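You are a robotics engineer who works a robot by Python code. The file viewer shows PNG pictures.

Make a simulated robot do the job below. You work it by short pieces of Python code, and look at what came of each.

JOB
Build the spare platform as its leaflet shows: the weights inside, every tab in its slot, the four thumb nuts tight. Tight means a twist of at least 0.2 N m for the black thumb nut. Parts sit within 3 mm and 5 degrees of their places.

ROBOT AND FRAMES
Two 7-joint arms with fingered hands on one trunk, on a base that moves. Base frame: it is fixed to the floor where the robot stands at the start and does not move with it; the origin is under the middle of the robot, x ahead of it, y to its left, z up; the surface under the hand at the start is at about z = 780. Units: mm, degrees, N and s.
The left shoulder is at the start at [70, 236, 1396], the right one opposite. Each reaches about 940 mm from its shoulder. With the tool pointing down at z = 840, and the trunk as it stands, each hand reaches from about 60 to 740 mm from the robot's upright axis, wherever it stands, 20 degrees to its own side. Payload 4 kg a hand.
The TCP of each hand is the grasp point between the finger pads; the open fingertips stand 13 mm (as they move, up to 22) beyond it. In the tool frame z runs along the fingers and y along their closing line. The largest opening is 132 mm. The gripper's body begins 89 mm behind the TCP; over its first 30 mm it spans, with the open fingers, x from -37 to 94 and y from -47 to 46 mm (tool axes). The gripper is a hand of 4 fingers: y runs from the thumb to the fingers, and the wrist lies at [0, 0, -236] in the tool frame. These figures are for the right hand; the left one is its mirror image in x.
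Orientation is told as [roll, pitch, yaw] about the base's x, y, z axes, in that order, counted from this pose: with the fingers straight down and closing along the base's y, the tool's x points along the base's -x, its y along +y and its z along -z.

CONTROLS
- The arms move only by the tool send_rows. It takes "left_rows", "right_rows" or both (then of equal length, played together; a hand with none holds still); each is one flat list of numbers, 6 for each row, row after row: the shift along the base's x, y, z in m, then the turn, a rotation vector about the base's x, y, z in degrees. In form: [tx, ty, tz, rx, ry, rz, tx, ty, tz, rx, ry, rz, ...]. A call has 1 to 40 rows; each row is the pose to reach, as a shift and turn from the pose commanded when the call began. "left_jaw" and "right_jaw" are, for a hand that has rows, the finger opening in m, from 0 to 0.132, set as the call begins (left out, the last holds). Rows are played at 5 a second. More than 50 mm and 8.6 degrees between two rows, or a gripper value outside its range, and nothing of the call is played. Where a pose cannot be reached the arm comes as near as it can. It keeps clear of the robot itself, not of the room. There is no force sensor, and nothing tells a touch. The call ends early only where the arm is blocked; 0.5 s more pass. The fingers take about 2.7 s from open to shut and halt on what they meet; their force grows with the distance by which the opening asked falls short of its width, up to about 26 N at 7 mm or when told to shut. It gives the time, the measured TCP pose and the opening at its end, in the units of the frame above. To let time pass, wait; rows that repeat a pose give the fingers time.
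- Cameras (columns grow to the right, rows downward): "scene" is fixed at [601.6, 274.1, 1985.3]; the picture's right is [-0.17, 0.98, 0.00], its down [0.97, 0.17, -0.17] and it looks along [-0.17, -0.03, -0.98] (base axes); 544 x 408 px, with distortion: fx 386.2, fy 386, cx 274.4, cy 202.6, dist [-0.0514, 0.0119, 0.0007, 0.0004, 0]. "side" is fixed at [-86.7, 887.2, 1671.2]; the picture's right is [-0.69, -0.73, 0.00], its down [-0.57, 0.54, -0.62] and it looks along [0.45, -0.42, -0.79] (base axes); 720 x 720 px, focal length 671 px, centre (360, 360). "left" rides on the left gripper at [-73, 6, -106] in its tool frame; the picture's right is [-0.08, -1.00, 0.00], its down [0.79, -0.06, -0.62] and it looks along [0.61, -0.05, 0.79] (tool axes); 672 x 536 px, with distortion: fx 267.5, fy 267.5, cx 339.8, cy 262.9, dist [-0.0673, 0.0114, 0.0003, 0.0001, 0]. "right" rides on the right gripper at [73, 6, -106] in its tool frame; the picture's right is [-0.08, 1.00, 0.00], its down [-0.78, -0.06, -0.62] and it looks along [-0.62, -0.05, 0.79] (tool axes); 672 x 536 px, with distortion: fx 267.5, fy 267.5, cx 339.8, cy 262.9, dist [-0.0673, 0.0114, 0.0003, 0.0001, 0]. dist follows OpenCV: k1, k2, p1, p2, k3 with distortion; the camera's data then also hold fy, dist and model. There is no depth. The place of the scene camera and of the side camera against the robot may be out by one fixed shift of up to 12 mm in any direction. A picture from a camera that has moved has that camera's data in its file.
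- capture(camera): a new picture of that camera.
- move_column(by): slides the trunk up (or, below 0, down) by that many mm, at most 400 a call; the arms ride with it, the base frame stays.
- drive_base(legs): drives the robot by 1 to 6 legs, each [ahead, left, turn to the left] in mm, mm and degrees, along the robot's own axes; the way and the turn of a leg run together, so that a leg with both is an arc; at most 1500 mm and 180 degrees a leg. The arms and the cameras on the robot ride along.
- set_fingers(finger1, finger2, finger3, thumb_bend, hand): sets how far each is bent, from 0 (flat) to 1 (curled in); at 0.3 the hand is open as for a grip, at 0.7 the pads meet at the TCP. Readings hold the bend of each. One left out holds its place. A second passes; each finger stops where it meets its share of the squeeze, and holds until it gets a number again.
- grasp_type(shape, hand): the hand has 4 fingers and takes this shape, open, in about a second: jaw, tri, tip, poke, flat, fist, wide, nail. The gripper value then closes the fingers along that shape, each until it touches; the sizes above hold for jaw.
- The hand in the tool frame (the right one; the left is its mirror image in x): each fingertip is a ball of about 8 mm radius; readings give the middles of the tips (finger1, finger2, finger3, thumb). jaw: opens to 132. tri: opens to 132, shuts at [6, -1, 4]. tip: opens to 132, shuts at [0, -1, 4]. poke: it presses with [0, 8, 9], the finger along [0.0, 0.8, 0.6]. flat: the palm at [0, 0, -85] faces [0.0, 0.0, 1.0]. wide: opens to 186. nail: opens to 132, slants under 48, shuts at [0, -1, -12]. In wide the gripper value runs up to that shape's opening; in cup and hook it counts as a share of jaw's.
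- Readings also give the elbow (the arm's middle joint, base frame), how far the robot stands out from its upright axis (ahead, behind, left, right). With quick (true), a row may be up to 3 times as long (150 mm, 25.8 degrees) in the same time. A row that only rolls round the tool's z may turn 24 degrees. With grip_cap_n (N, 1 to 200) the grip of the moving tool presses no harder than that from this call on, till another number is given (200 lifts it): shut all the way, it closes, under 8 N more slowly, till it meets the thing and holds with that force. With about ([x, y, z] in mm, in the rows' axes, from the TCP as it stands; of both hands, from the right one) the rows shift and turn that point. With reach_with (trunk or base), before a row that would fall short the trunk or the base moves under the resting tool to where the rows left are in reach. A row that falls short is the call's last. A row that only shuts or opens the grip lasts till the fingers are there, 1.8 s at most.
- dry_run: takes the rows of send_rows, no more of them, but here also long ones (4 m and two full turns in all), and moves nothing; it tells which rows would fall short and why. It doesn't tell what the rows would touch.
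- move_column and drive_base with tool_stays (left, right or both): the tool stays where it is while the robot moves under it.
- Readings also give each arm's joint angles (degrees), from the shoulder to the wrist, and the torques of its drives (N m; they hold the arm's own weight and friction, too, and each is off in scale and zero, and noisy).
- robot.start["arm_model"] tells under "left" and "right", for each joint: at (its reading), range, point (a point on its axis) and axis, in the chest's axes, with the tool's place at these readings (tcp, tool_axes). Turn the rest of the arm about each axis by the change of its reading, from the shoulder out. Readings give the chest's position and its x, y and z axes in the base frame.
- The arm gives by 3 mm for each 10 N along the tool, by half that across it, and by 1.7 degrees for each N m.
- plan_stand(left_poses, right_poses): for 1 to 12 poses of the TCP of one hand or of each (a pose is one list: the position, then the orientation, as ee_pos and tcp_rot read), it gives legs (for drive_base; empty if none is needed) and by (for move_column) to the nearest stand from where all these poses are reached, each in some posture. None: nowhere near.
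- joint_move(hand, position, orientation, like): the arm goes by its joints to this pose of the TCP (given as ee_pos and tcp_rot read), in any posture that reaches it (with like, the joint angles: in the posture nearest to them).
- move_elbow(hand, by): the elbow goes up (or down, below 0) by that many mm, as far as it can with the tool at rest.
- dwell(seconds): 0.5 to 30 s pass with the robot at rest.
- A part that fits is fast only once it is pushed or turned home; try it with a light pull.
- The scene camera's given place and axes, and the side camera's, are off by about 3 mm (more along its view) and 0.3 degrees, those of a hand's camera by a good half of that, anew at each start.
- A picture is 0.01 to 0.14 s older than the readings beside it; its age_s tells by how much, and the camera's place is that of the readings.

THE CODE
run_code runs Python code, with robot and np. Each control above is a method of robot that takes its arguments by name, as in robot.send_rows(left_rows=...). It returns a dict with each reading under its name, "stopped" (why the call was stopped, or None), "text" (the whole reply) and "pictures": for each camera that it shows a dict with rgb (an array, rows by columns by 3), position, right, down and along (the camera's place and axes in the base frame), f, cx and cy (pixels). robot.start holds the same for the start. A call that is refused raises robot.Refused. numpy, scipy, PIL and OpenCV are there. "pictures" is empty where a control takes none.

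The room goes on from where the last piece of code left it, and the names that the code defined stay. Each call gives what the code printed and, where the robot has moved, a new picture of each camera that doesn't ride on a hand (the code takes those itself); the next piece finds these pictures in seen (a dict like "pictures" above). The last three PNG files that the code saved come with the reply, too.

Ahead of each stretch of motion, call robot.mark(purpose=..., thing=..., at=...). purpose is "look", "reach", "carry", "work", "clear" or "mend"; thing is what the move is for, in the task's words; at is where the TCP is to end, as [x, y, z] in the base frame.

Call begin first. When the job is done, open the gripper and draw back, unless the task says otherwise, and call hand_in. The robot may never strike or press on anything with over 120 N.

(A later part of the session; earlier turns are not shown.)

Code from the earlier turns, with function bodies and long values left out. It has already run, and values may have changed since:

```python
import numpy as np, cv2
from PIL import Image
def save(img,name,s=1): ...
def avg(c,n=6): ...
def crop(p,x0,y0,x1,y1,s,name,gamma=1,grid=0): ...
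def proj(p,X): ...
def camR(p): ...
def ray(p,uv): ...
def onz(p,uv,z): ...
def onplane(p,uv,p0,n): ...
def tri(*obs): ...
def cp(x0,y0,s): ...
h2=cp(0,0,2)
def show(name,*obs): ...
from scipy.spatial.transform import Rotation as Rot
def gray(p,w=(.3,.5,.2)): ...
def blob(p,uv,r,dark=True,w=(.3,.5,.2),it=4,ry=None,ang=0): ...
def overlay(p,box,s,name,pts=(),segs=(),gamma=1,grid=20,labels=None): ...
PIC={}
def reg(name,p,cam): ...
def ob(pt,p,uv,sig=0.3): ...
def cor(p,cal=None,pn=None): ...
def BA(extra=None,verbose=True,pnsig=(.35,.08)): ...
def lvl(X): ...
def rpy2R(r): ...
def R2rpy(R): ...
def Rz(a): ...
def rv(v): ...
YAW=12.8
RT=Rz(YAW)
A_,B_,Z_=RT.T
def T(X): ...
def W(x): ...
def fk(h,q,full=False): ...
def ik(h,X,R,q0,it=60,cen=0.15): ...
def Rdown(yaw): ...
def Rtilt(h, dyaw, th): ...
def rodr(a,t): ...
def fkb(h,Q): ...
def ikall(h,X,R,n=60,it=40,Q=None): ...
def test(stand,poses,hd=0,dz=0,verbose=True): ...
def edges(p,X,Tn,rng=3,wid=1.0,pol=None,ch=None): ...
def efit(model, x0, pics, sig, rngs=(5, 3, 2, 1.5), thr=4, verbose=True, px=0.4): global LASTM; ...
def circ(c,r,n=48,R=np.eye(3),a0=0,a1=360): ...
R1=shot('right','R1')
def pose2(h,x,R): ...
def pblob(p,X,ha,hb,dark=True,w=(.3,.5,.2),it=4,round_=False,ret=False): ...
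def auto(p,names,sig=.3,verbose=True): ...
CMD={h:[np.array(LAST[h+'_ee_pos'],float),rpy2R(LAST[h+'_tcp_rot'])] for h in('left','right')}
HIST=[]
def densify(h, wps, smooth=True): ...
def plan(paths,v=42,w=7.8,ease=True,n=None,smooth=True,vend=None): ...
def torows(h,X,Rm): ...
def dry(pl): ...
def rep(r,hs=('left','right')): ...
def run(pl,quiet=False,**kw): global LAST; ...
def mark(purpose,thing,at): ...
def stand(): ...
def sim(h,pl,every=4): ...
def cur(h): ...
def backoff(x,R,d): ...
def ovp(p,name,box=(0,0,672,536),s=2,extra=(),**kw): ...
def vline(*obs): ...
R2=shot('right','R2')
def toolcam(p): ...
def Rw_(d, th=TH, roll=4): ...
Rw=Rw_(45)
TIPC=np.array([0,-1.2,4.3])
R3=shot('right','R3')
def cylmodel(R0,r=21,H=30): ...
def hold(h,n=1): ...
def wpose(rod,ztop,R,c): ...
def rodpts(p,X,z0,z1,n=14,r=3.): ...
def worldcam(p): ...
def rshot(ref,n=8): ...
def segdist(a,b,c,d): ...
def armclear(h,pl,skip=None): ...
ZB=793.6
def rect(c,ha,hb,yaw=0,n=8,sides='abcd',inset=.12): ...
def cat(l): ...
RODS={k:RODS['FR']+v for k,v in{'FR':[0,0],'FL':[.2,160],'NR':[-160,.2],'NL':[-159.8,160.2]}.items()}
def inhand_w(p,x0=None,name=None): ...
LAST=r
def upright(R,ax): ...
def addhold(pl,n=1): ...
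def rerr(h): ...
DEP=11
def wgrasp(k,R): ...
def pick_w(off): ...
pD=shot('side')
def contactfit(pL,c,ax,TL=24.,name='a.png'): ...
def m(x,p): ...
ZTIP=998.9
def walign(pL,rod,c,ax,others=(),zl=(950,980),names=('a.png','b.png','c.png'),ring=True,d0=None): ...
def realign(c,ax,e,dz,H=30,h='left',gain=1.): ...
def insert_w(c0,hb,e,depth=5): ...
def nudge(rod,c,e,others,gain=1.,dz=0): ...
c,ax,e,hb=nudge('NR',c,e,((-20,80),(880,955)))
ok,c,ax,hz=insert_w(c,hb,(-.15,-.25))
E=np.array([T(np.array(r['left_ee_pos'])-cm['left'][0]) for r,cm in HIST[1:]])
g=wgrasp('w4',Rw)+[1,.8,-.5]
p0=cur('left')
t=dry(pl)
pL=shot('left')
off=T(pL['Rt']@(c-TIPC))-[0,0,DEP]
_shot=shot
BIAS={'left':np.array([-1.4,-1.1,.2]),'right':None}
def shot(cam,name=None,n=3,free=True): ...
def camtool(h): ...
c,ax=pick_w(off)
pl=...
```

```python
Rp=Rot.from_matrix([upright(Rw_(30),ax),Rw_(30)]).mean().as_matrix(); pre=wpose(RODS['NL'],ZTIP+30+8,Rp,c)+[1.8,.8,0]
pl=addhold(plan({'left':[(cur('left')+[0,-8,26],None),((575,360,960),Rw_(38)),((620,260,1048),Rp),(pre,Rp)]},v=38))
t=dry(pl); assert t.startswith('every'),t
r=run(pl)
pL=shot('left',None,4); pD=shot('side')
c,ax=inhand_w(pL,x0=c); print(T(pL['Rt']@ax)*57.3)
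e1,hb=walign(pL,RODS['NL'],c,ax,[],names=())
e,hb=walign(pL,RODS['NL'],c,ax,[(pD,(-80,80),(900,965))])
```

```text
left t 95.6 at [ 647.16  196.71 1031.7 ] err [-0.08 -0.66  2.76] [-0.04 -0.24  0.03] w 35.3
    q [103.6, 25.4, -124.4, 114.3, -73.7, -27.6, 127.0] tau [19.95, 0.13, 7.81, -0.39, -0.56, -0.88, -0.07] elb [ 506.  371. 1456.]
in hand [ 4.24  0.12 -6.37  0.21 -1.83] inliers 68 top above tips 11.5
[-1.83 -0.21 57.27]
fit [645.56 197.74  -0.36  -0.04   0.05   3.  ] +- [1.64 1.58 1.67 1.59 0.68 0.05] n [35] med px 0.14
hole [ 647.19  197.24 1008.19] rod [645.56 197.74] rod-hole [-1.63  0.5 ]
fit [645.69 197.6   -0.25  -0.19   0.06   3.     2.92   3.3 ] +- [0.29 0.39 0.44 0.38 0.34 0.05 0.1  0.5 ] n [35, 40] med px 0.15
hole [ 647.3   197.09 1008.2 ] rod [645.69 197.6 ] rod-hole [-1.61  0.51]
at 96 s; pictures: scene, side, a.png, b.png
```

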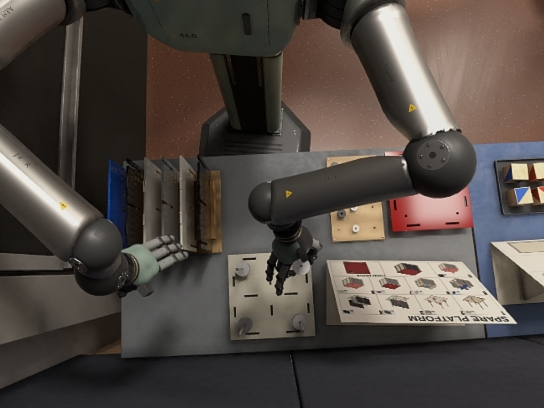

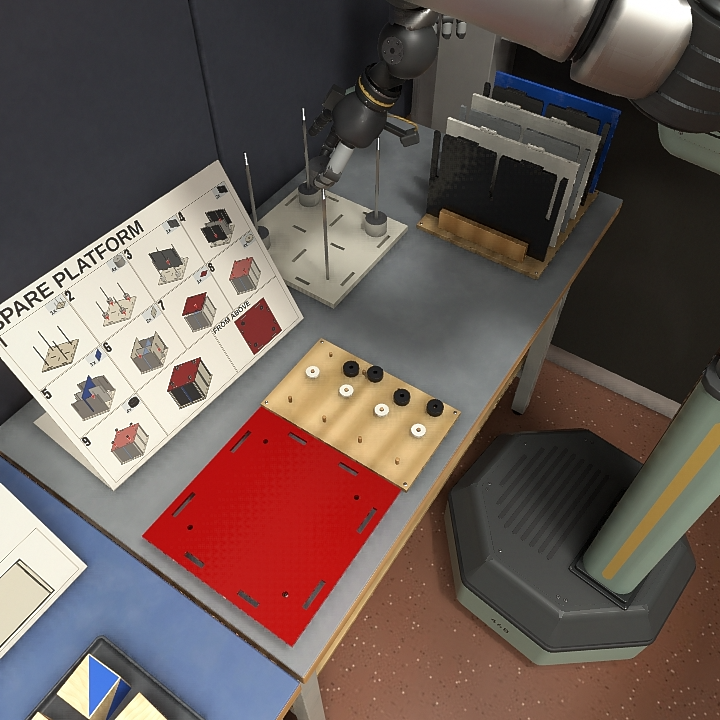

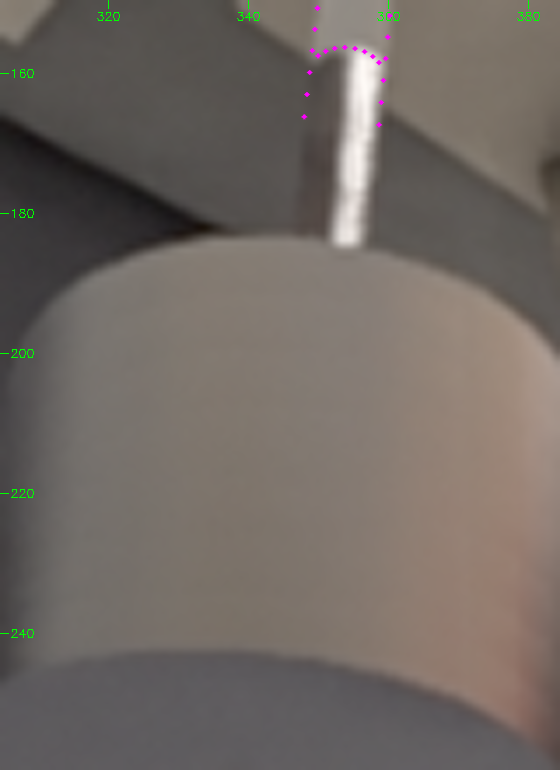

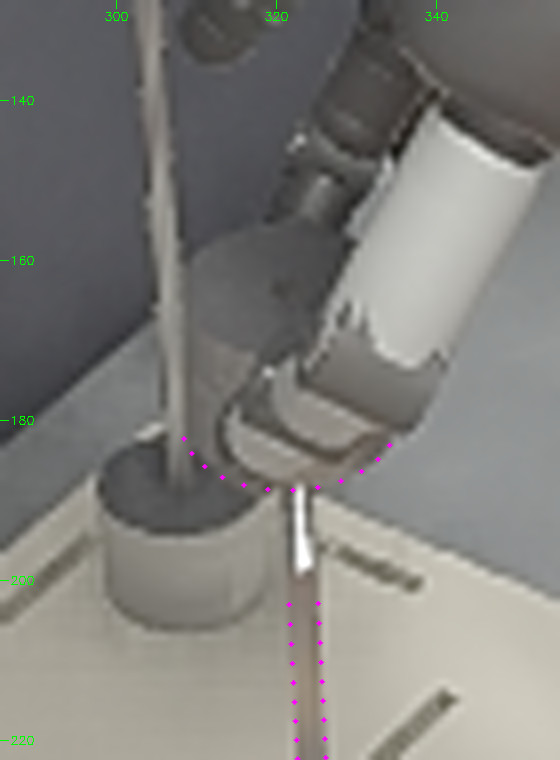

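```python
LASTR={'left':pL['Rt']}
tgt,Rn=realign(c,ax,e,-(hb[2]-ZTIP-2.8),gain=.85)
r=run(addhold(plan({'left':[(tgt,Rn)]},n=3,ease=False)))
pL=shot('left',None,4); pD=shot('side')
c,ax=inhand_w(pL,x0=c); print(T(pL['Rt']@ax)*57.3)
e1,hb=walign(pL,RODS['NL'],c,ax,[],names=())
e,hb=walign(pL,RODS['NL'],c,ax,[(pD,(-80,80),(900,965))])
```

```text
left t 96.6 at [ 644.96  196.49 1022.2 ] err [-1.62 -1.39 -0.26] [ 0.21 -0.15 -0.07] w 35.3
    q [102.8, 25.6, -124.2, 112.8, -72.8, -26.2, 124.9] tau [19.69, 0.13, 8.09, -1.01, -0.55, -0.73, -0.06] elb [ 506.  372. 1451.]
in hand [ 4.31  0.13 -6.37  0.18 -0.01] inliers 76 top above tips 11.5
[-0.01 -0.18 57.3 ]
fit [646.15 197.95  -0.34  -0.48  -0.02   3.06] +- [1.59 1.61 1.62 1.62 0.68 0.05] n [36] med px 0.11
hole [ 645.8   197.02 1000.21] rod [646.15 197.95] rod-hole [0.36 0.94]
fit [646.79 196.2    0.67  -1.99  -0.42   3.05   2.93   3.3 ] +- [0.24 0.33 0.42 0.28 0.3  0.04 0.1  0.5 ] n [36, 40] med px 0.12
hole [646.8  195.5  999.82] rod [646.79 196.2 ] rod-hole [-0.02  0.7 ]
at 97 s; pictures: scene, side, a.png, b.png
```

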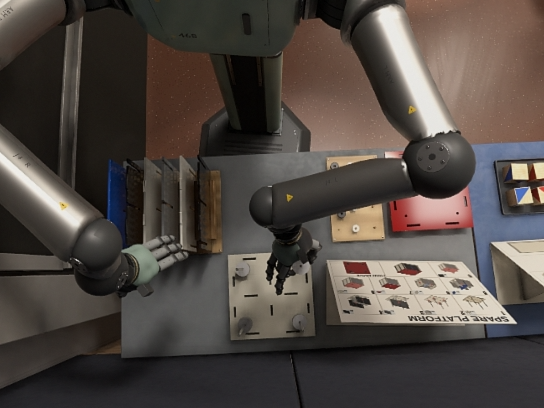

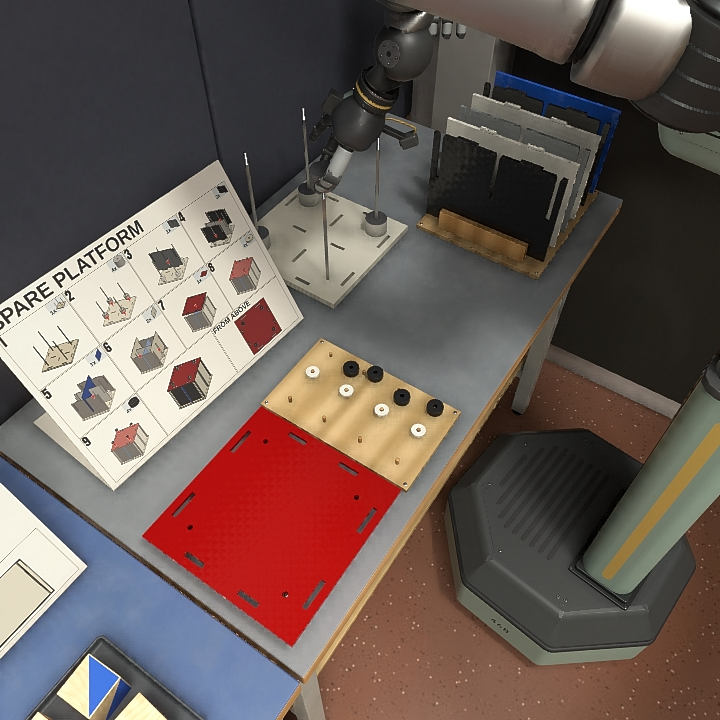

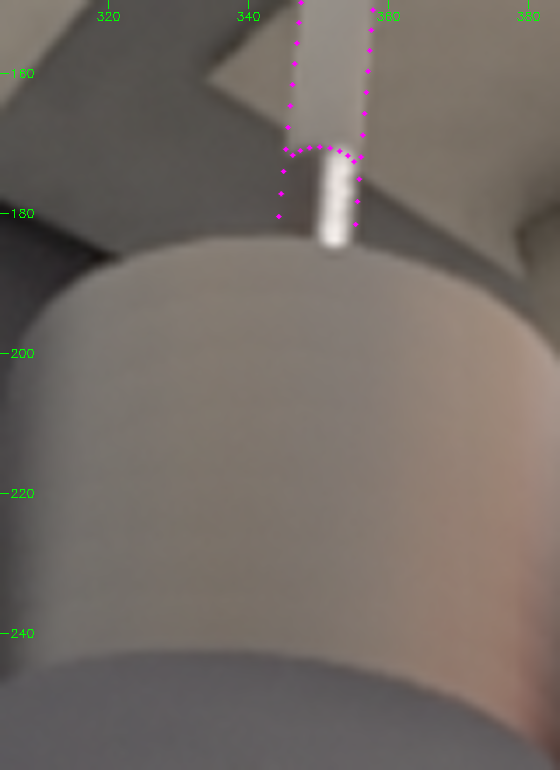

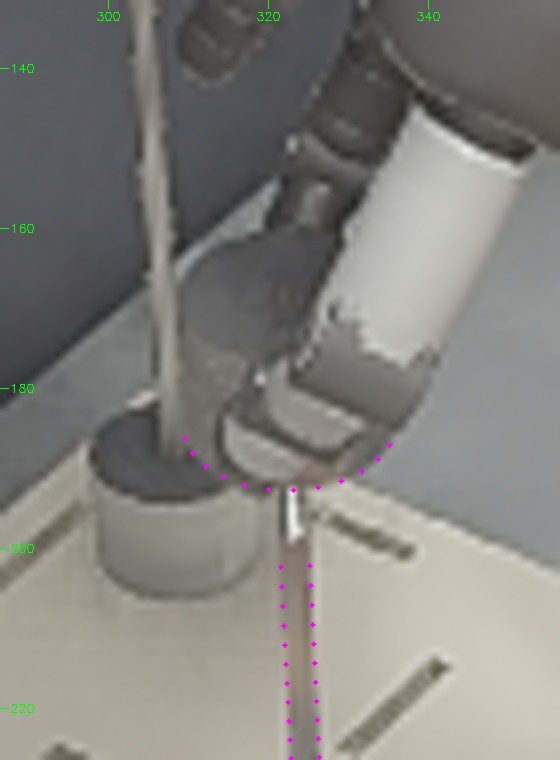

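```python
r=run(plan({'left':[(cur('left')+[.1,.75,0],None)]},n=2),quiet=True)
pL=shot('left',None,4); pD=shot('side'); c,ax=inhand_w(pL,x0=c)
e1,hb=walign(pL,RODS['NL'],c,ax,[],names=()); e,hb=walign(pL,RODS['NL'],c,ax,[(pD,(-80,80),(900,965))],names=())
e=(e+e1)/2; ok=False
if np.linalg.norm(e)<.75:
    ok,c,ax,hz=insert_w(c,hb,.5*e); print(ok)
    if ok:
        pl=plan({'left':[(cur('left')+[0,0,-(hz-ZB+.3)],None)]},v=16); armclear('left',pl)
        r=run(pl); p=shot('left'); c,ax=inhand_w(p,x0=c); print(T(p['tcp']+p['Rt']@(c-30*ax))); crop(p,0,0,672,536,2,'a.png',.8); pSlot4=p
    else:
        pL=shot('left',None,4,free=False); c,ax=inhand_w(pL,x0=c); contactfit(pL,c,ax,23.5)
```

```text
in hand [ 4.36  0.15 -6.37  0.16 -0.04] inliers 78 top above tips 11.5
fit [646.13 197.91  -0.36  -0.6   -0.04   3.06] +- [1.59 1.6  1.61 1.61 0.68 0.05] n [36] med px 0.1
hole [ 645.88  197.15 1000.32] rod [646.13 197.91] rod-hole [0.25 0.76]
fit [646.72 196.28   0.59  -2.    -0.42   3.05   2.93   3.3 ] +- [0.23 0.32 0.4  0.28 0.29 0.04 0.1  0.5 ] n [36, 40] med px 0.11
hole [646.83 195.75 999.94] rod [646.72 196.28] rod-hole [-0.1   0.54]
left t 98.4 at [ 645.81  196.61 1016.6 ] err [-0.91 -2.35  0.18] [ 0.11 -0.33 -0.07] w 35.3
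    q [102.0, 25.6, -124.5, 112.4, -72.4, -26.9, 124.7] tau [20.29, -0.74, 7.9, -0.79, -0.66, -0.71, -0.02] elb [ 506.  372. 1446.]
in hand [ 4.36  0.1  -6.28  0.25 -0.13] inliers 77 top above tips 11.4
slip [ 0.01 -0.04  0.09] hole z 994.1900736743412 dtau [-0.08 -0.92  0.19 -0.15 -0.05  0.1   0.03]
True
{'FR': (204, 'hand'), 'FL': (165, 'hand'), 'NR': (98, 'hand'), 'NL': (9, 'hand')} elbow [ 503.  327. 1310.] q [  79.   18. -134.   85.  -48.  -36.  109.]
left t 101.8 at [644.64 197.8  815.7 ] err [-2.08 -1.16 -0.12] [ 0.31 -0.32  0.03] w 35.2
    q [73.6, 22.6, -123.7, 86.9, -53.1, -42.3, 104.1] tau [19.31, 0.16, 6.69, 0.79, -0.21, -0.78, -0.07] elb [ 497.  354. 1286.]
in hand [ 4.36  0.08 -6.11 -0.04  0.14] inliers 63 top above tips 11.3
[645.68 198.44 793.38]
at 102 s; pictures: scene, side, a.png
```

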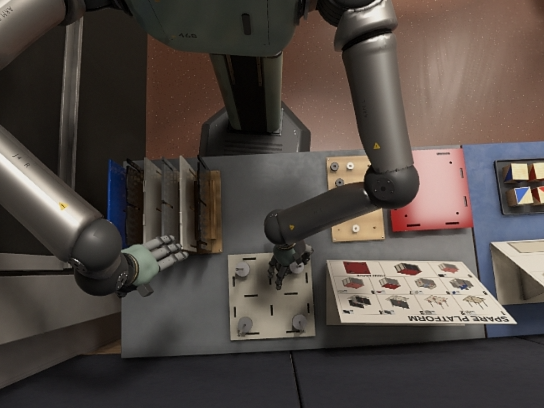

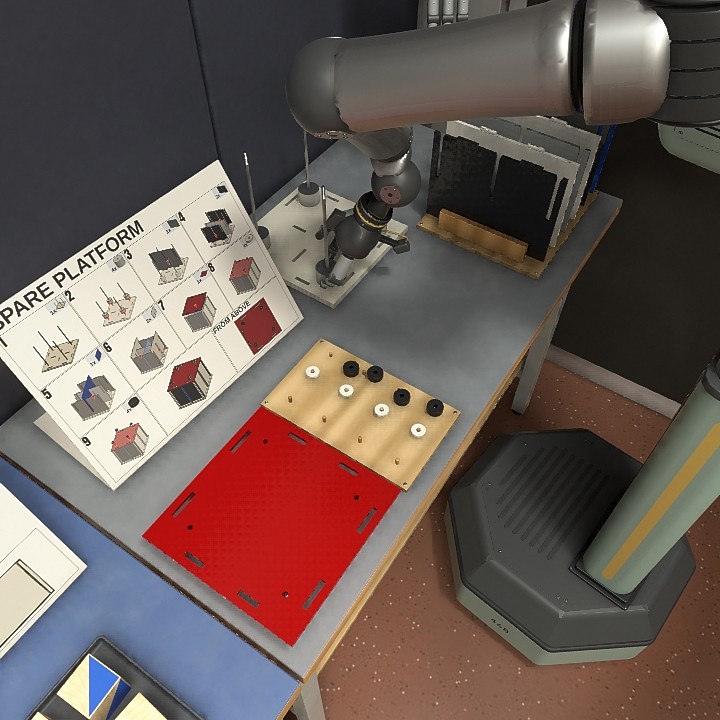

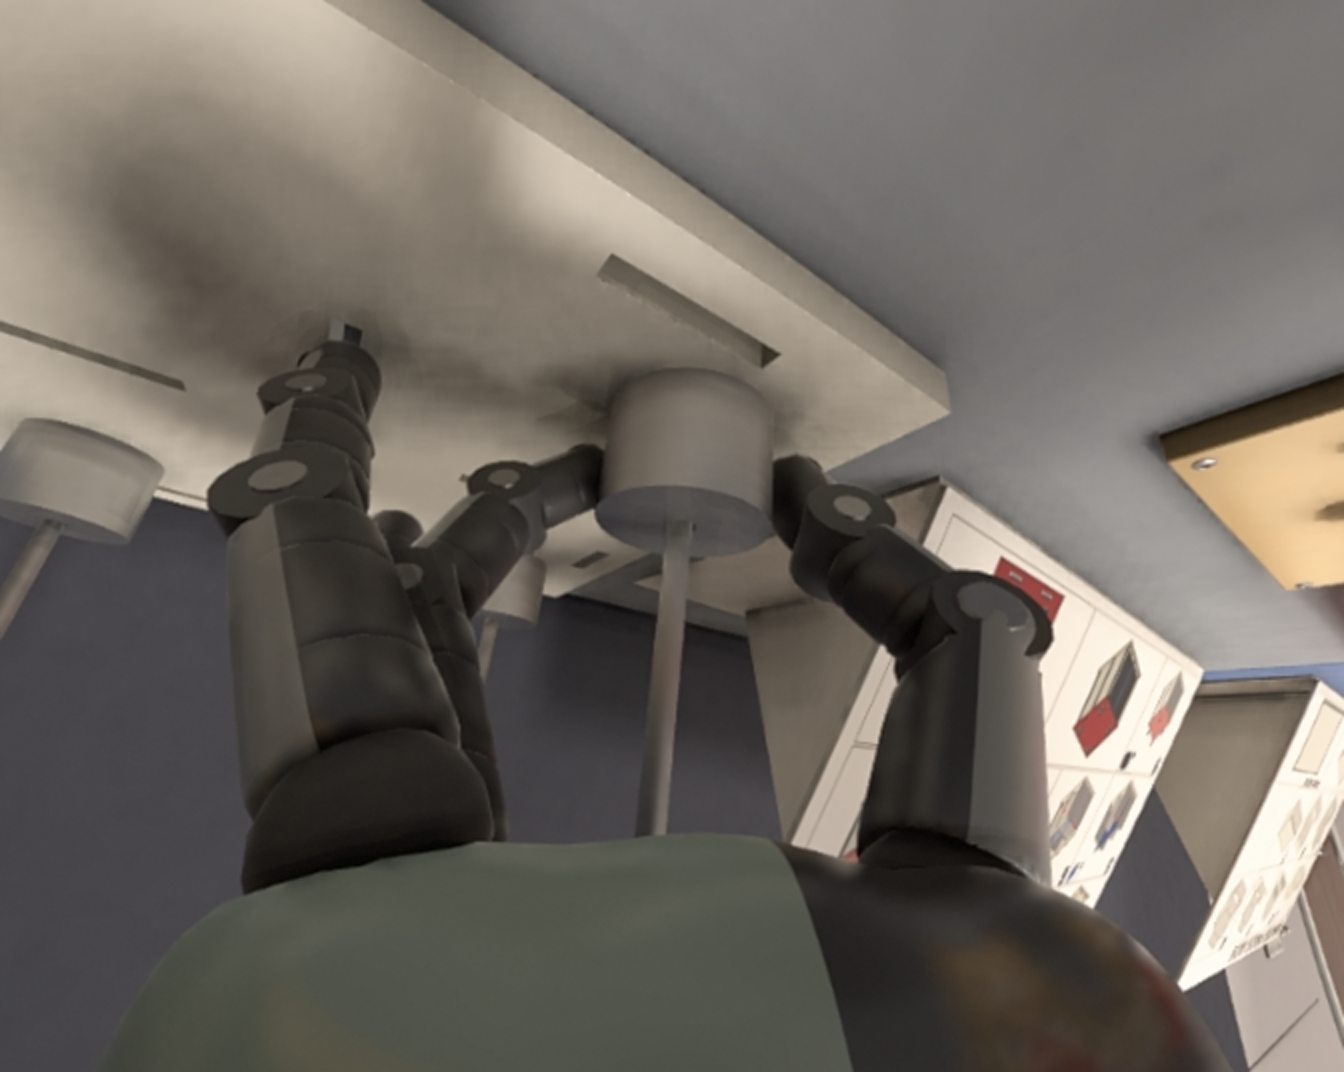

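```python
tq=toolcam(R3)
print('finger1 joints',onplane(tq,[h2(855,375),h2(997,452)],[32,0,0],[1,0,0]))
print('thumb joints',onplane(tq,[h2(533,505),h2(386,598)],[9,0,0],[1,0,0]))
def ortho(p,b,name,a0=320,a1=610,z0=770,z1=1000,s=4,gamma=.6,lean=0):
    q=cor(p); a,z=np.meshgrid(np.arange(a0,a1,1/s),np.arange(z1,z0,-1/s))
    uv=proj(q,W(np.c_[a.ravel(),b+np.tan(np.radians(lean))*(z.ravel()-788),z.ravel()])).reshape(*a.shape,2).astype(np.float32)
    im=cv2.remap(p['rgb'].astype(np.float32),uv[...,0],uv[...,1],cv2.INTER_CUBIC)
    im=np.ascontiguousarray((255*(np.clip(im,0,255)/255)**gamma).astype(np.uint8))
    for x in range(a0,a1,20): cv2.line(im,((x-a0)*s,0),((x-a0)*s,8),(0,255,0)); cv2.putText(im,str(x),((x-a0)*s-12,20),0,.4,(0,255,0))
    for y in range(z0+10,z1,20): cv2.line(im,(0,(z1-y)*s),(8,(z1-y)*s),(0,255,0)); cv2.putText(im,str(y),(10,(z1-y)*s+4),0,.4,(0,255,0))
    Image.fromarray(im).save(name)
Dk=shot('side','Dk',6)
ortho(Dk,-54,'a.png'); ortho(R1,-54,'b.png'); ortho(R1,-102.5,'c.png')
```

```text
finger1 joints [[ 32.    33.52 -15.09]
 [ 32.    45.57 -43.49]]
thumb joints [[  9.   -30.04 -15.98]
 [  9.   -50.91 -41.36]]
at 102 s; pictures: a.png, b.png, c.png
```

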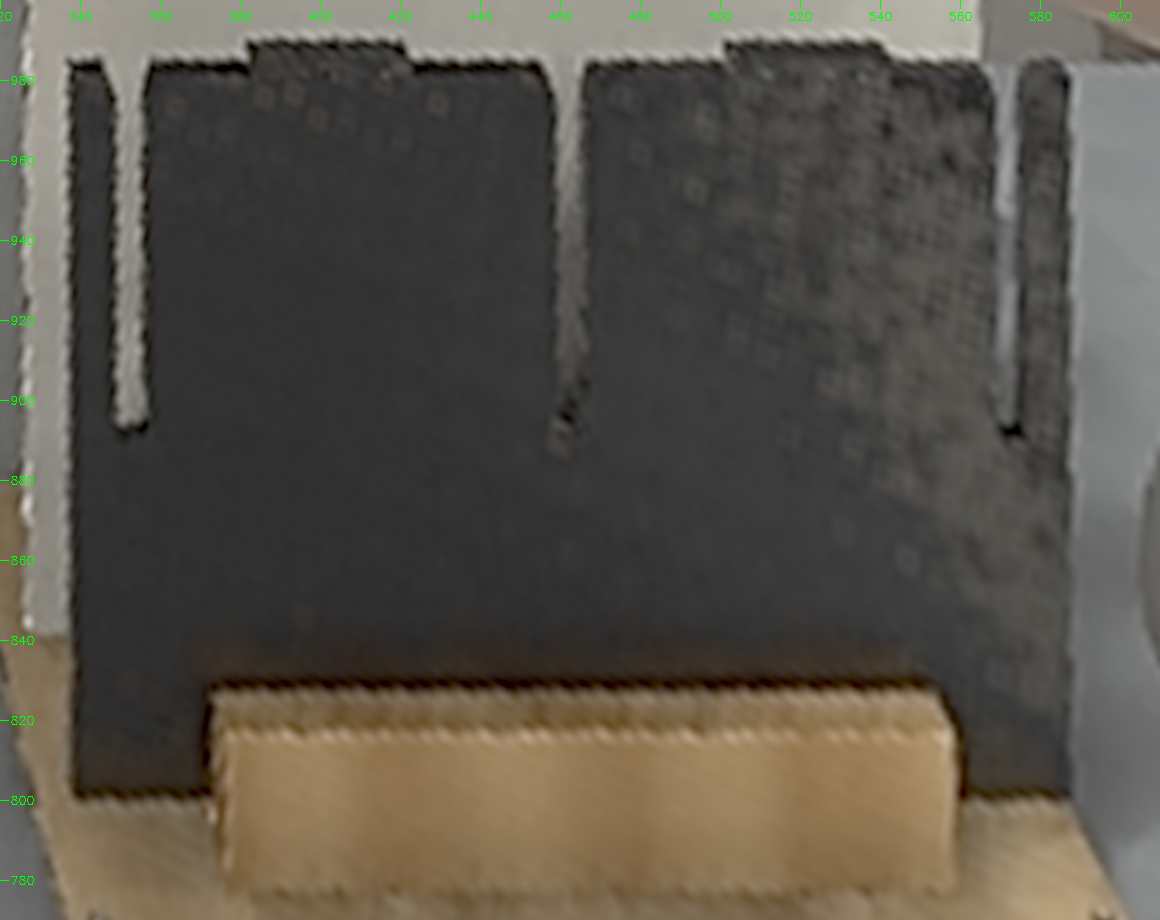

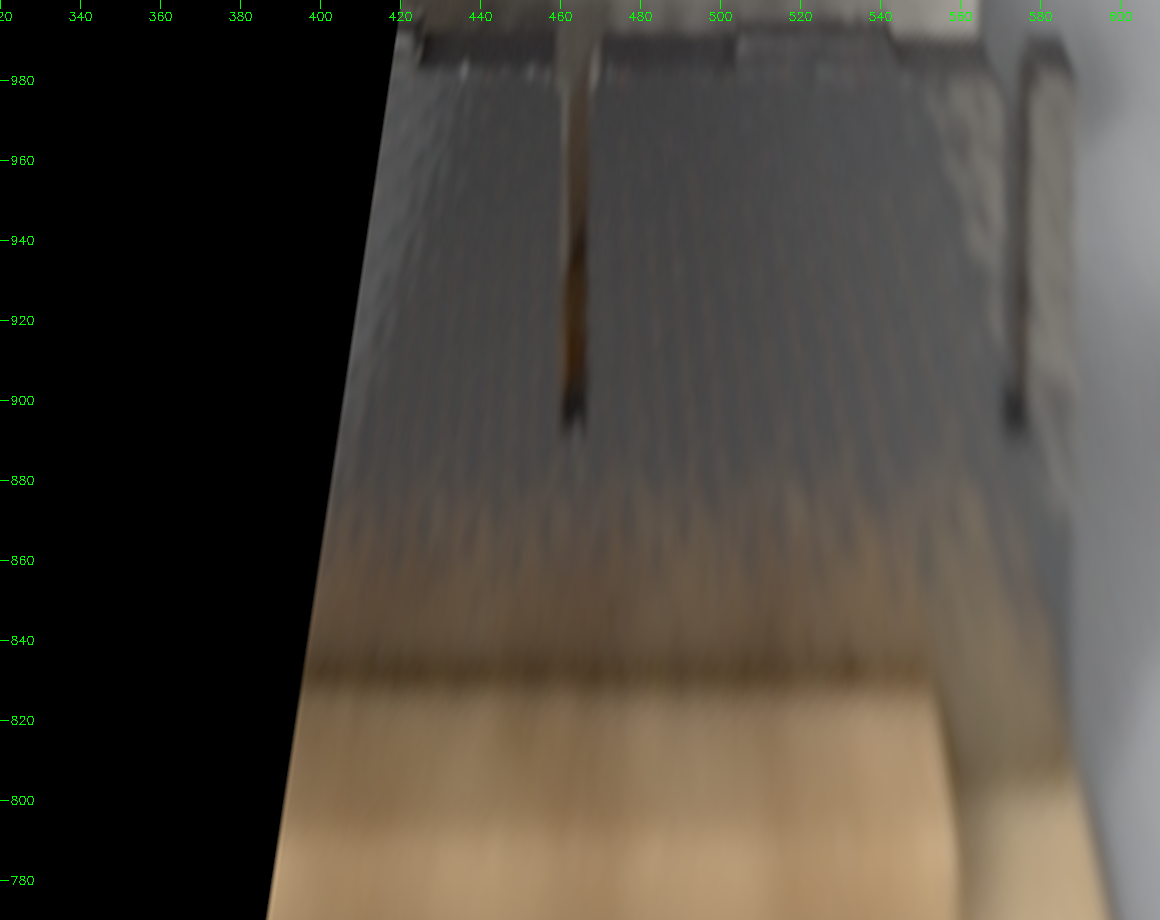

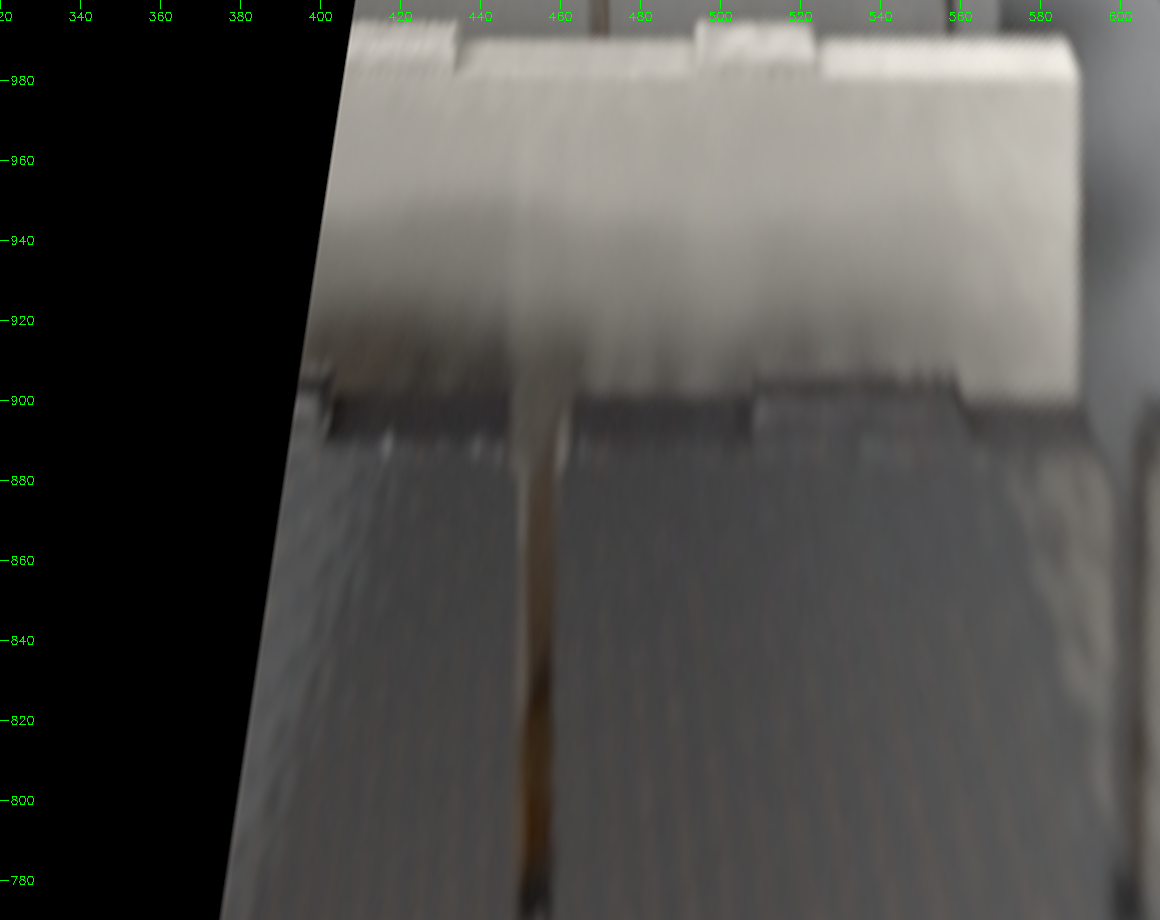

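```python
def test2(stand_,poses,hd,dz):
    Rb=Rz(YAW+hd); o=W([stand_[0],stand_[1],1396+dz]); out=[]
    for n,h,x,R in poses:
        Q,err,mar,pts=ikall(h,Rb.T@(W(x)-o),Rb.T@R,n=80)
        el=T(pts[:,3]@Rb.T+o); ok=(err<2)&(el[:,1]>-300)
        out.append(round(mar[ok].max()) if ok.any() else -round(err.min())-1)
    return out
pv=[('view','left',(520,220,900),Rtilt('left',-25,25))]
pr=[('gpick','right',(463,-155,968),Rdown(0)),('gup','right',(530,-155,1185),Rdown(0)),('b1','right',(463,-57,968),Rdown(0)),('b1+','right',(463,-57,1015),Rdown(0)),('b1up','right',(560,-57,1185),Rdown(0)),('bl','right',(463,-298,968),Rdown(0)),('blup','right',(500,-298,1185),Rdown(0)),
('farup','right',(836,117,1185),Rdown(90)),('far','right',(836,117,962),Rdown(90)),('nearup','right',(616,117,1185),Rdown(90)),('near','right',(616,117,962),Rdown(90)),('leftup','right',(726,227,1185),Rdown(0)),('left','right',(726,227,962),Rdown(0))]
print([p[0] for p in pv+pr])
for st,hd in[((58,200),20),((58,240),12),((58,240),20),((58,280),10),((58,280),20),((58,200),10)]:
  for dz in(0,60):
    print(st,hd,dz,test2(st,pv+pr,hd,dz))
```

```text
['view', 'gpick', 'gup', 'b1', 'b1+', 'b1up', 'bl', 'blup', 'farup', 'far', 'nearup', 'near', 'leftup', 'left']
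(58, 200) 20 0 [29, 15, 18, 10, 6, 17, 27, 16, 2, 24, 13, 23, 15, 15]
(58, 200) 20 60 [32, 20, 18, 19, 11, 18, 36, 19, 8, 16, 17, 25, 15, 22]
(58, 240) 12 0 [30, 21, 17, 17, 11, 19, 35, 19, 0, 24, 14, 22, 14, 22]
(58, 240) 12 60 [34, 17, 19, 24, 18, 21, 39, 28, 9, -13, 17, 26, 15, 24]
(58, 240) 20 0 [25, 20, 19, 13, 8, 19, 35, 18, 3, 28, 10, 22, 15, 21]
(58, 240) 20 60 [26, 27, 22, 20, 14, 13, 42, 22, 9, 27, 12, 26, 15, 24]
(58, 280) 10 0 [26, 28, 21, 18, 15, 19, 40, 21, 5, 21, 13, 23, 14, 21]
(58, 280) 10 60 [30, 27, 19, 26, 19, 22, 43, 26, 10, -23, 17, 26, 17, 23]
(58, 280) 20 0 [19, 25, 19, 15, 11, 19, 35, 18, 3, 26, 14, 21, 13, 23]
(58, 280) 20 60 [21, 31, 25, 22, 17, 22, 42, 23, 10, 30, 7, 26, 12, 25]
(58, 200) 10 0 [34, 19, 20, 16, 11, 16, 19, 17, 12, -6, 15, 23, 15, 20]
(58, 200) 10 60 [40, 7, 22, 23, 18, 17, 14, 14, 14, -27, 17, 25, 16, 20]
at 102 s; pictures: none, as the robot has not moved
```

```python
mark('clear','weight',(520,220,900))
r=run(hold('left'),left_jaw=.062,quiet=True); p0=cur('left')
Rv=Rtilt('left',-25,25)
pl=plan({'left':[(p0+[-35,-20,22],None),((565,185,842),Rw_(10)),((520,220,842),Rv)]},v=25,w=7)
armclear('left',pl); t=dry(pl); assert t.startswith('every'),t
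r=run(pl)
r=robot.move_column(by=60); LAST=r; print(r['stopped'],r['chest position'],r['trunk travel left (down, up)'])
for h in CMD: CMD[h][0]=CMD[h][0]+[0,0,60]
rep(r)
```

```text
{'FR': (208, 'hand'), 'FL': (172, 'hand'), 'NR': (95, 'hand'), 'NL': (17, 'hand')} elbow [ 456.  472. 1347.] q [  85.   43. -147.  115.   -9.  -40.   29.]
left t 106.4 at [518.15 218.33 843.  ] err [-1.85 -1.67  1.  ] [-0.13 -0.27  0.  ] w 61.4
    q [75.8, 50.1, -134.7, 116.8, -12.5, -43.7, 21.3] tau [12.74, 1.6, 5.2, 4.22, 0.85, -0.2, 0.02] elb [ 430.  510. 1320.]
None [65.0, 78.0, 1456.4] [-936.0, 4.0]
left t 107.7 at [520.88 218.63 902.1 ] err [ 0.88 -1.37  0.1 ] [-0.13 -0.27  0.1 ] w 61.4
    q [76.1, 50.1, -134.8, 117.1, -12.7, -43.8, 21.6] tau [13.04, 2.09, 5.49, 4.39, 0.63, -0.21, 0.02] elb [ 430.  508. 1379.]
right t 107.7 at [ 639.12 -132.08 1211.8 ] err [-0.88 -2.08  1.8 ] [-0.2  0.1 -0.3] w 131.9
    q [120.8, 16.7, -127.2, 89.3, -63.0, 29.6, 25.2] tau [21.0, 2.17, 6.71, -2.15, -0.13, 0.17, 0.04] elb [ 404. -294. 1612.]
at 108 s; pictures: scene, side
```

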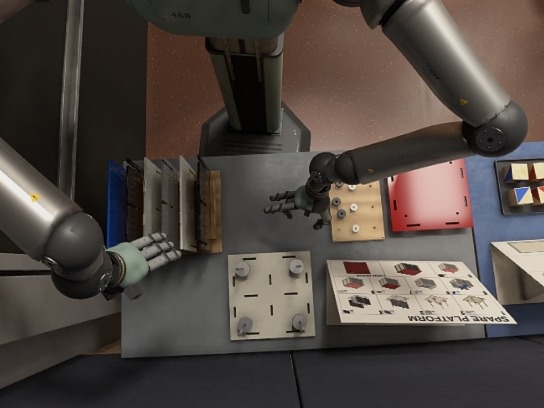

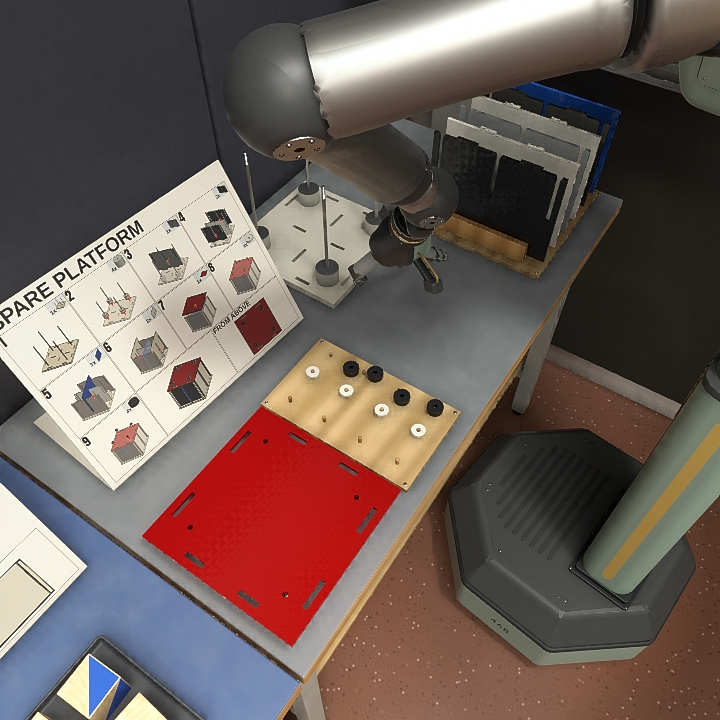

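```python
def base_now():
    x,y,hd=LAST['robot x, y, heading']; cx,cy,_=LAST['chest position']; ax_=np.array(LAST['chest axes'][0])
    return T([(x+cx)/2,(y+cy)/2,0])[:2],np.degrees(np.arctan2(ax_[1],ax_[0]))-YAW
def legto(ab,hd):
    p,h0=base_now(); th=hd-h0; d=np.r_[np.array(ab)-p,0]
    v=Rz(-(h0+th/2))@d/np.sinc(np.radians(th/2)/np.pi); return [float(v[0]),float(v[1]),float(th)]
leg=legto((50,260),18); print(base_now(),leg)
mark('reach','grey panel',(475,-154,968))
r=robot.drive_base(legs=[leg],tool_stays='both'); LAST=r; rep(r); print(base_now()); print(r['text'][-300:])
```

```text
(array([76.61, 60.53]), np.float64(-7.152692520744508)) [-7.703170713600311, 202.71600260847362, 25.15269252074451]
left t 111.9 at [519.06 216.48 903.  ] err [-0.94 -3.52  1.  ] [-0.04  0.13 -0.44] w 61.4
    q [68.7, 2.6, -115.8, 89.4, -41.3, -38.1, 36.5] tau [16.92, -2.22, 7.71, 3.32, 0.71, -0.32, 0.02] elb [ 385.  540. 1317.]
right t 111.9 at [ 636.95 -136.2  1209.8 ] err [-3.05 -6.2  -0.2 ] [ 0.08  0.06 -0.4 ] w 131.9
    q [142.1, 64.8, -147.8, 99.1, -78.2, 17.8, 1.8] tau [13.6, -10.01, 8.4, -0.61, -0.05, 0.08, 0.05] elb [ 374. -250. 1570.]
(array([ 61.19, 228.93]), np.float64(13.795798875667234))
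lbow: [419.8, -161.0, 1570.4]
trunk travel left (down, up): [-936.0, 4.0]
robot x, y, heading: [5.5, 237.8, 26.6]
stands out: [526.0, 288.0, 303.0, 625.0]
chest position: [12.4, 235.8, 1456.6]
chest axes: [[0.8942, 0.4477, -0.0034], [-0.4477, 0.8942, 0.0024], [0.0041, -0.0006, 1.0]]
cut short: leg 1
at 112 s; pictures: scene, side
```

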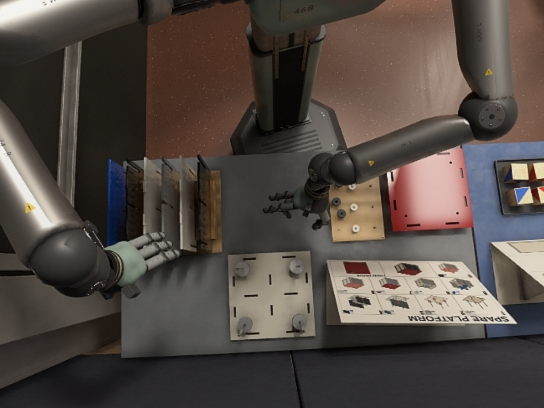

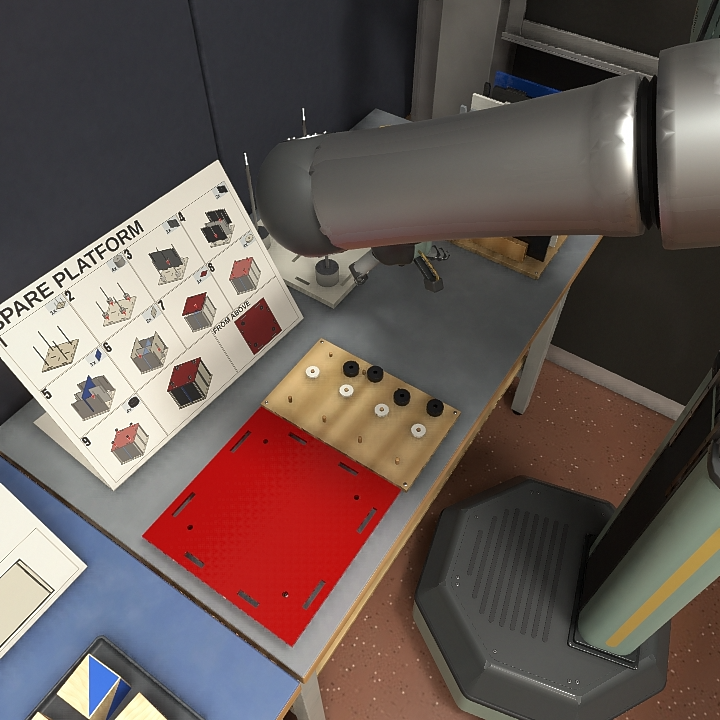

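```python
def worst(stand_,poses,hd,dz):
    Rb=Rz(YAW+hd); o=W([stand_[0],stand_[1],1396+dz]); out=[]
    for n,h,x,R in poses:
        Q,err,mar,pts=ikall(h,Rb.T@(W(x)-o),Rb.T@R,n=150)
        el=T(pts[:,3]@Rb.T+o); ok=(err<2)
        out.append((round(mar[ok].max()),round(el[ok,1].min())) if ok.any() else -round(err.min())-1)
    return out
pr2=pv+[p for p in pr if p[0] not in('near','left','b1')]+[('bk2up','right',(500,-250,1185),Rdown(0)),('lidR','right',(432,480,815),Rdown(0))]
print([p[0] for p in pr2])
for st,hd in[((61,229),13.8),((52,270),18),((52,300),18),((52,300),24),((52,330),18)]:
    print(st,hd,worst(st,pr2,hd,60))
```

```text
['view', 'gpick', 'gup', 'b1+', 'b1up', 'bl', 'blup', 'farup', 'far', 'nearup', 'leftup', 'bk2up', 'lidR']
(61, 229) 13.8 [(34, 333), (27, -320), (23, -311), (16, -297), (22, -270), (43, -332), (25, -328), (7, 30), (8, 64), (17, -137), (16, 24), (25, -326), (6, 173)]
(52, 270) 18 [(23, 368), (31, -278), (26, -269), (18, -266), (23, -241), (45, -282), (25, -278), (4, 53), (26, 72), (14, -127), (17, 22), (24, -278), (17, 172)]
(52, 300) 18 [(19, 424), (35, -250), (25, -241), (20, -243), (25, -219), (45, -252), (25, -248), (5, 68), (28, 87), (14, -118), (16, 26), (25, -248), (21, 176)]
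(52, 300) 24 [(14, 408), (34, -238), (23, -230), (18, -234), (23, -214), (40, -238), (22, -233), (9, 63), (31, 96), (22, -121), (12, 14), (21, -233), (25, 173)]
(52, 330) 18 [(15, 438), (38, -221), (25, -213), (23, -218), (25, -195), (46, -221), (26, -217), (6, 82), (29, 101), (18, -107), (13, 32), (25, -218), (24, 183)]
at 112 s; pictures: none, as the robot has not moved
```

```python
leg=legto((52,287),19); print(leg)
r=robot.drive_base(legs=[leg],tool_stays='left'); LAST=r; print(base_now()); print(r['text'][-120:])
for h in CMD: CMD[h]=[np.array(LAST[h+'_ee_pos'],float),rpy2R(LAST[h+'_tcp_rot'])]
rep(r); BIAS={'left':None,'right':None}
# panel model
def outline(kind):
    TB,TT,H=12.,5.5,180.
    bt=[(-60,20),(60,20)] if kind in('black','grey') else [(-45,15),(45,15)]
    tt=bt if kind in('black','white') else []
    pts=[(-125,0)]; feats=[(u,'t',w) for u,w in bt]+([(u,'s',3.3) for u in(-110,0,110)] if kind in('white','blue') else [])
    for u,k,w in sorted(feats):
        pts+=[(u-w,0),(u-w,-TB),(u+w,-TB),(u+w,0)] if k=='t' else [(u-w-2,0),(u-w,6),(u-w,90),(u+w,90),(u+w,6),(u+w+2,0)]
    pts+=[(125,0),(125,H)]; feats=[(u,'t',w) for u,w in tt]+([(u,'s',3.3) for u in(-110,0,110)] if kind in('black','grey') else [])
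    for u,k,w in sorted(feats,reverse=True):
        pts+=[(u+w,H),(u+w,H+TT),(u-w,H+TT),(u-w,H)] if k=='t' else [(u+w+2,H),(u+w,H-6),(u+w,90),(u-w,90),(u-w,H-6),(u-w-2,H)]
    return np.array(pts+[(-125,H),(-125,0)],float)
def wire(kind,o,R,t=3.):
    # panel axes: columns of R are u, normal, up; o is the middle of the shoulder line
    P=outline(kind); P=np.vstack([np.linspace(P[i],P[i+1],6)[:-1] for i in range(len(P)-1)]+[P[-1:]])
    return [o+np.c_[P[:,0],np.full(len(P),s*t),P[:,1]]@R.T for s in(-1,1)]
RACK={k:np.array([463,-57-48.2*i,800.5]) for i,k in enumerate(['black1','white1','grey','white2','black2','blue'])}
pR=shot('right','R9',6); pL=shot('left','L9')
q=cor(pR); overlay(pR,(0,0,672,536),2,'a.png',gamma=.7)
for p,nm in((R2,'b.png'),):
    q=cor(p); overlay(p,(90,0,470,210),4,nm,segs=[proj(q,w) for k,v in RACK.items() for w in wire(k.rstrip('12'),W(v),RT)],gamma=.6)
ovp(pL,'c.png',gamma=.8)
```

```text
[7.578972596525738, 58.320074661408185, 5.204201124332766]
(array([ 52.5 , 288.85]), np.float64(18.917488506038733))
sition: [-10.4, 291.9, 1456.9]
chest axes: [[0.8506, 0.5257, -0.0032], [-0.5257, 0.8506, 0.002], [0.0038, -0.0001, 1.0]]
left t 114.4 at [519.65 215.02 903.2 ] err [0. 0. 0.] [0. 0. 0.] w 61.4
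    q [65.2, -11.3, -113.9, 75.8, -43.8, -34.9, 33.8] tau [15.08, -5.29, 7.8, 2.28, 0.58, -0.24, -0.01] elb [ 353.  540. 1305.]
right t 114.4 at [ 657.43  -22.61 1211.7 ] err [0. 0. 0.] [0. 0. 0.] w 131.9
    q [142.0, 64.8, -147.8, 99.3, -78.2, 17.7, 1.9] tau [13.54, -10.33, 7.27, -0.87, -0.06, -0.04, 0.03] elb [ 406. -165. 1567.]
at 114 s; pictures: scene, side, a.png, b.png, c.png
```

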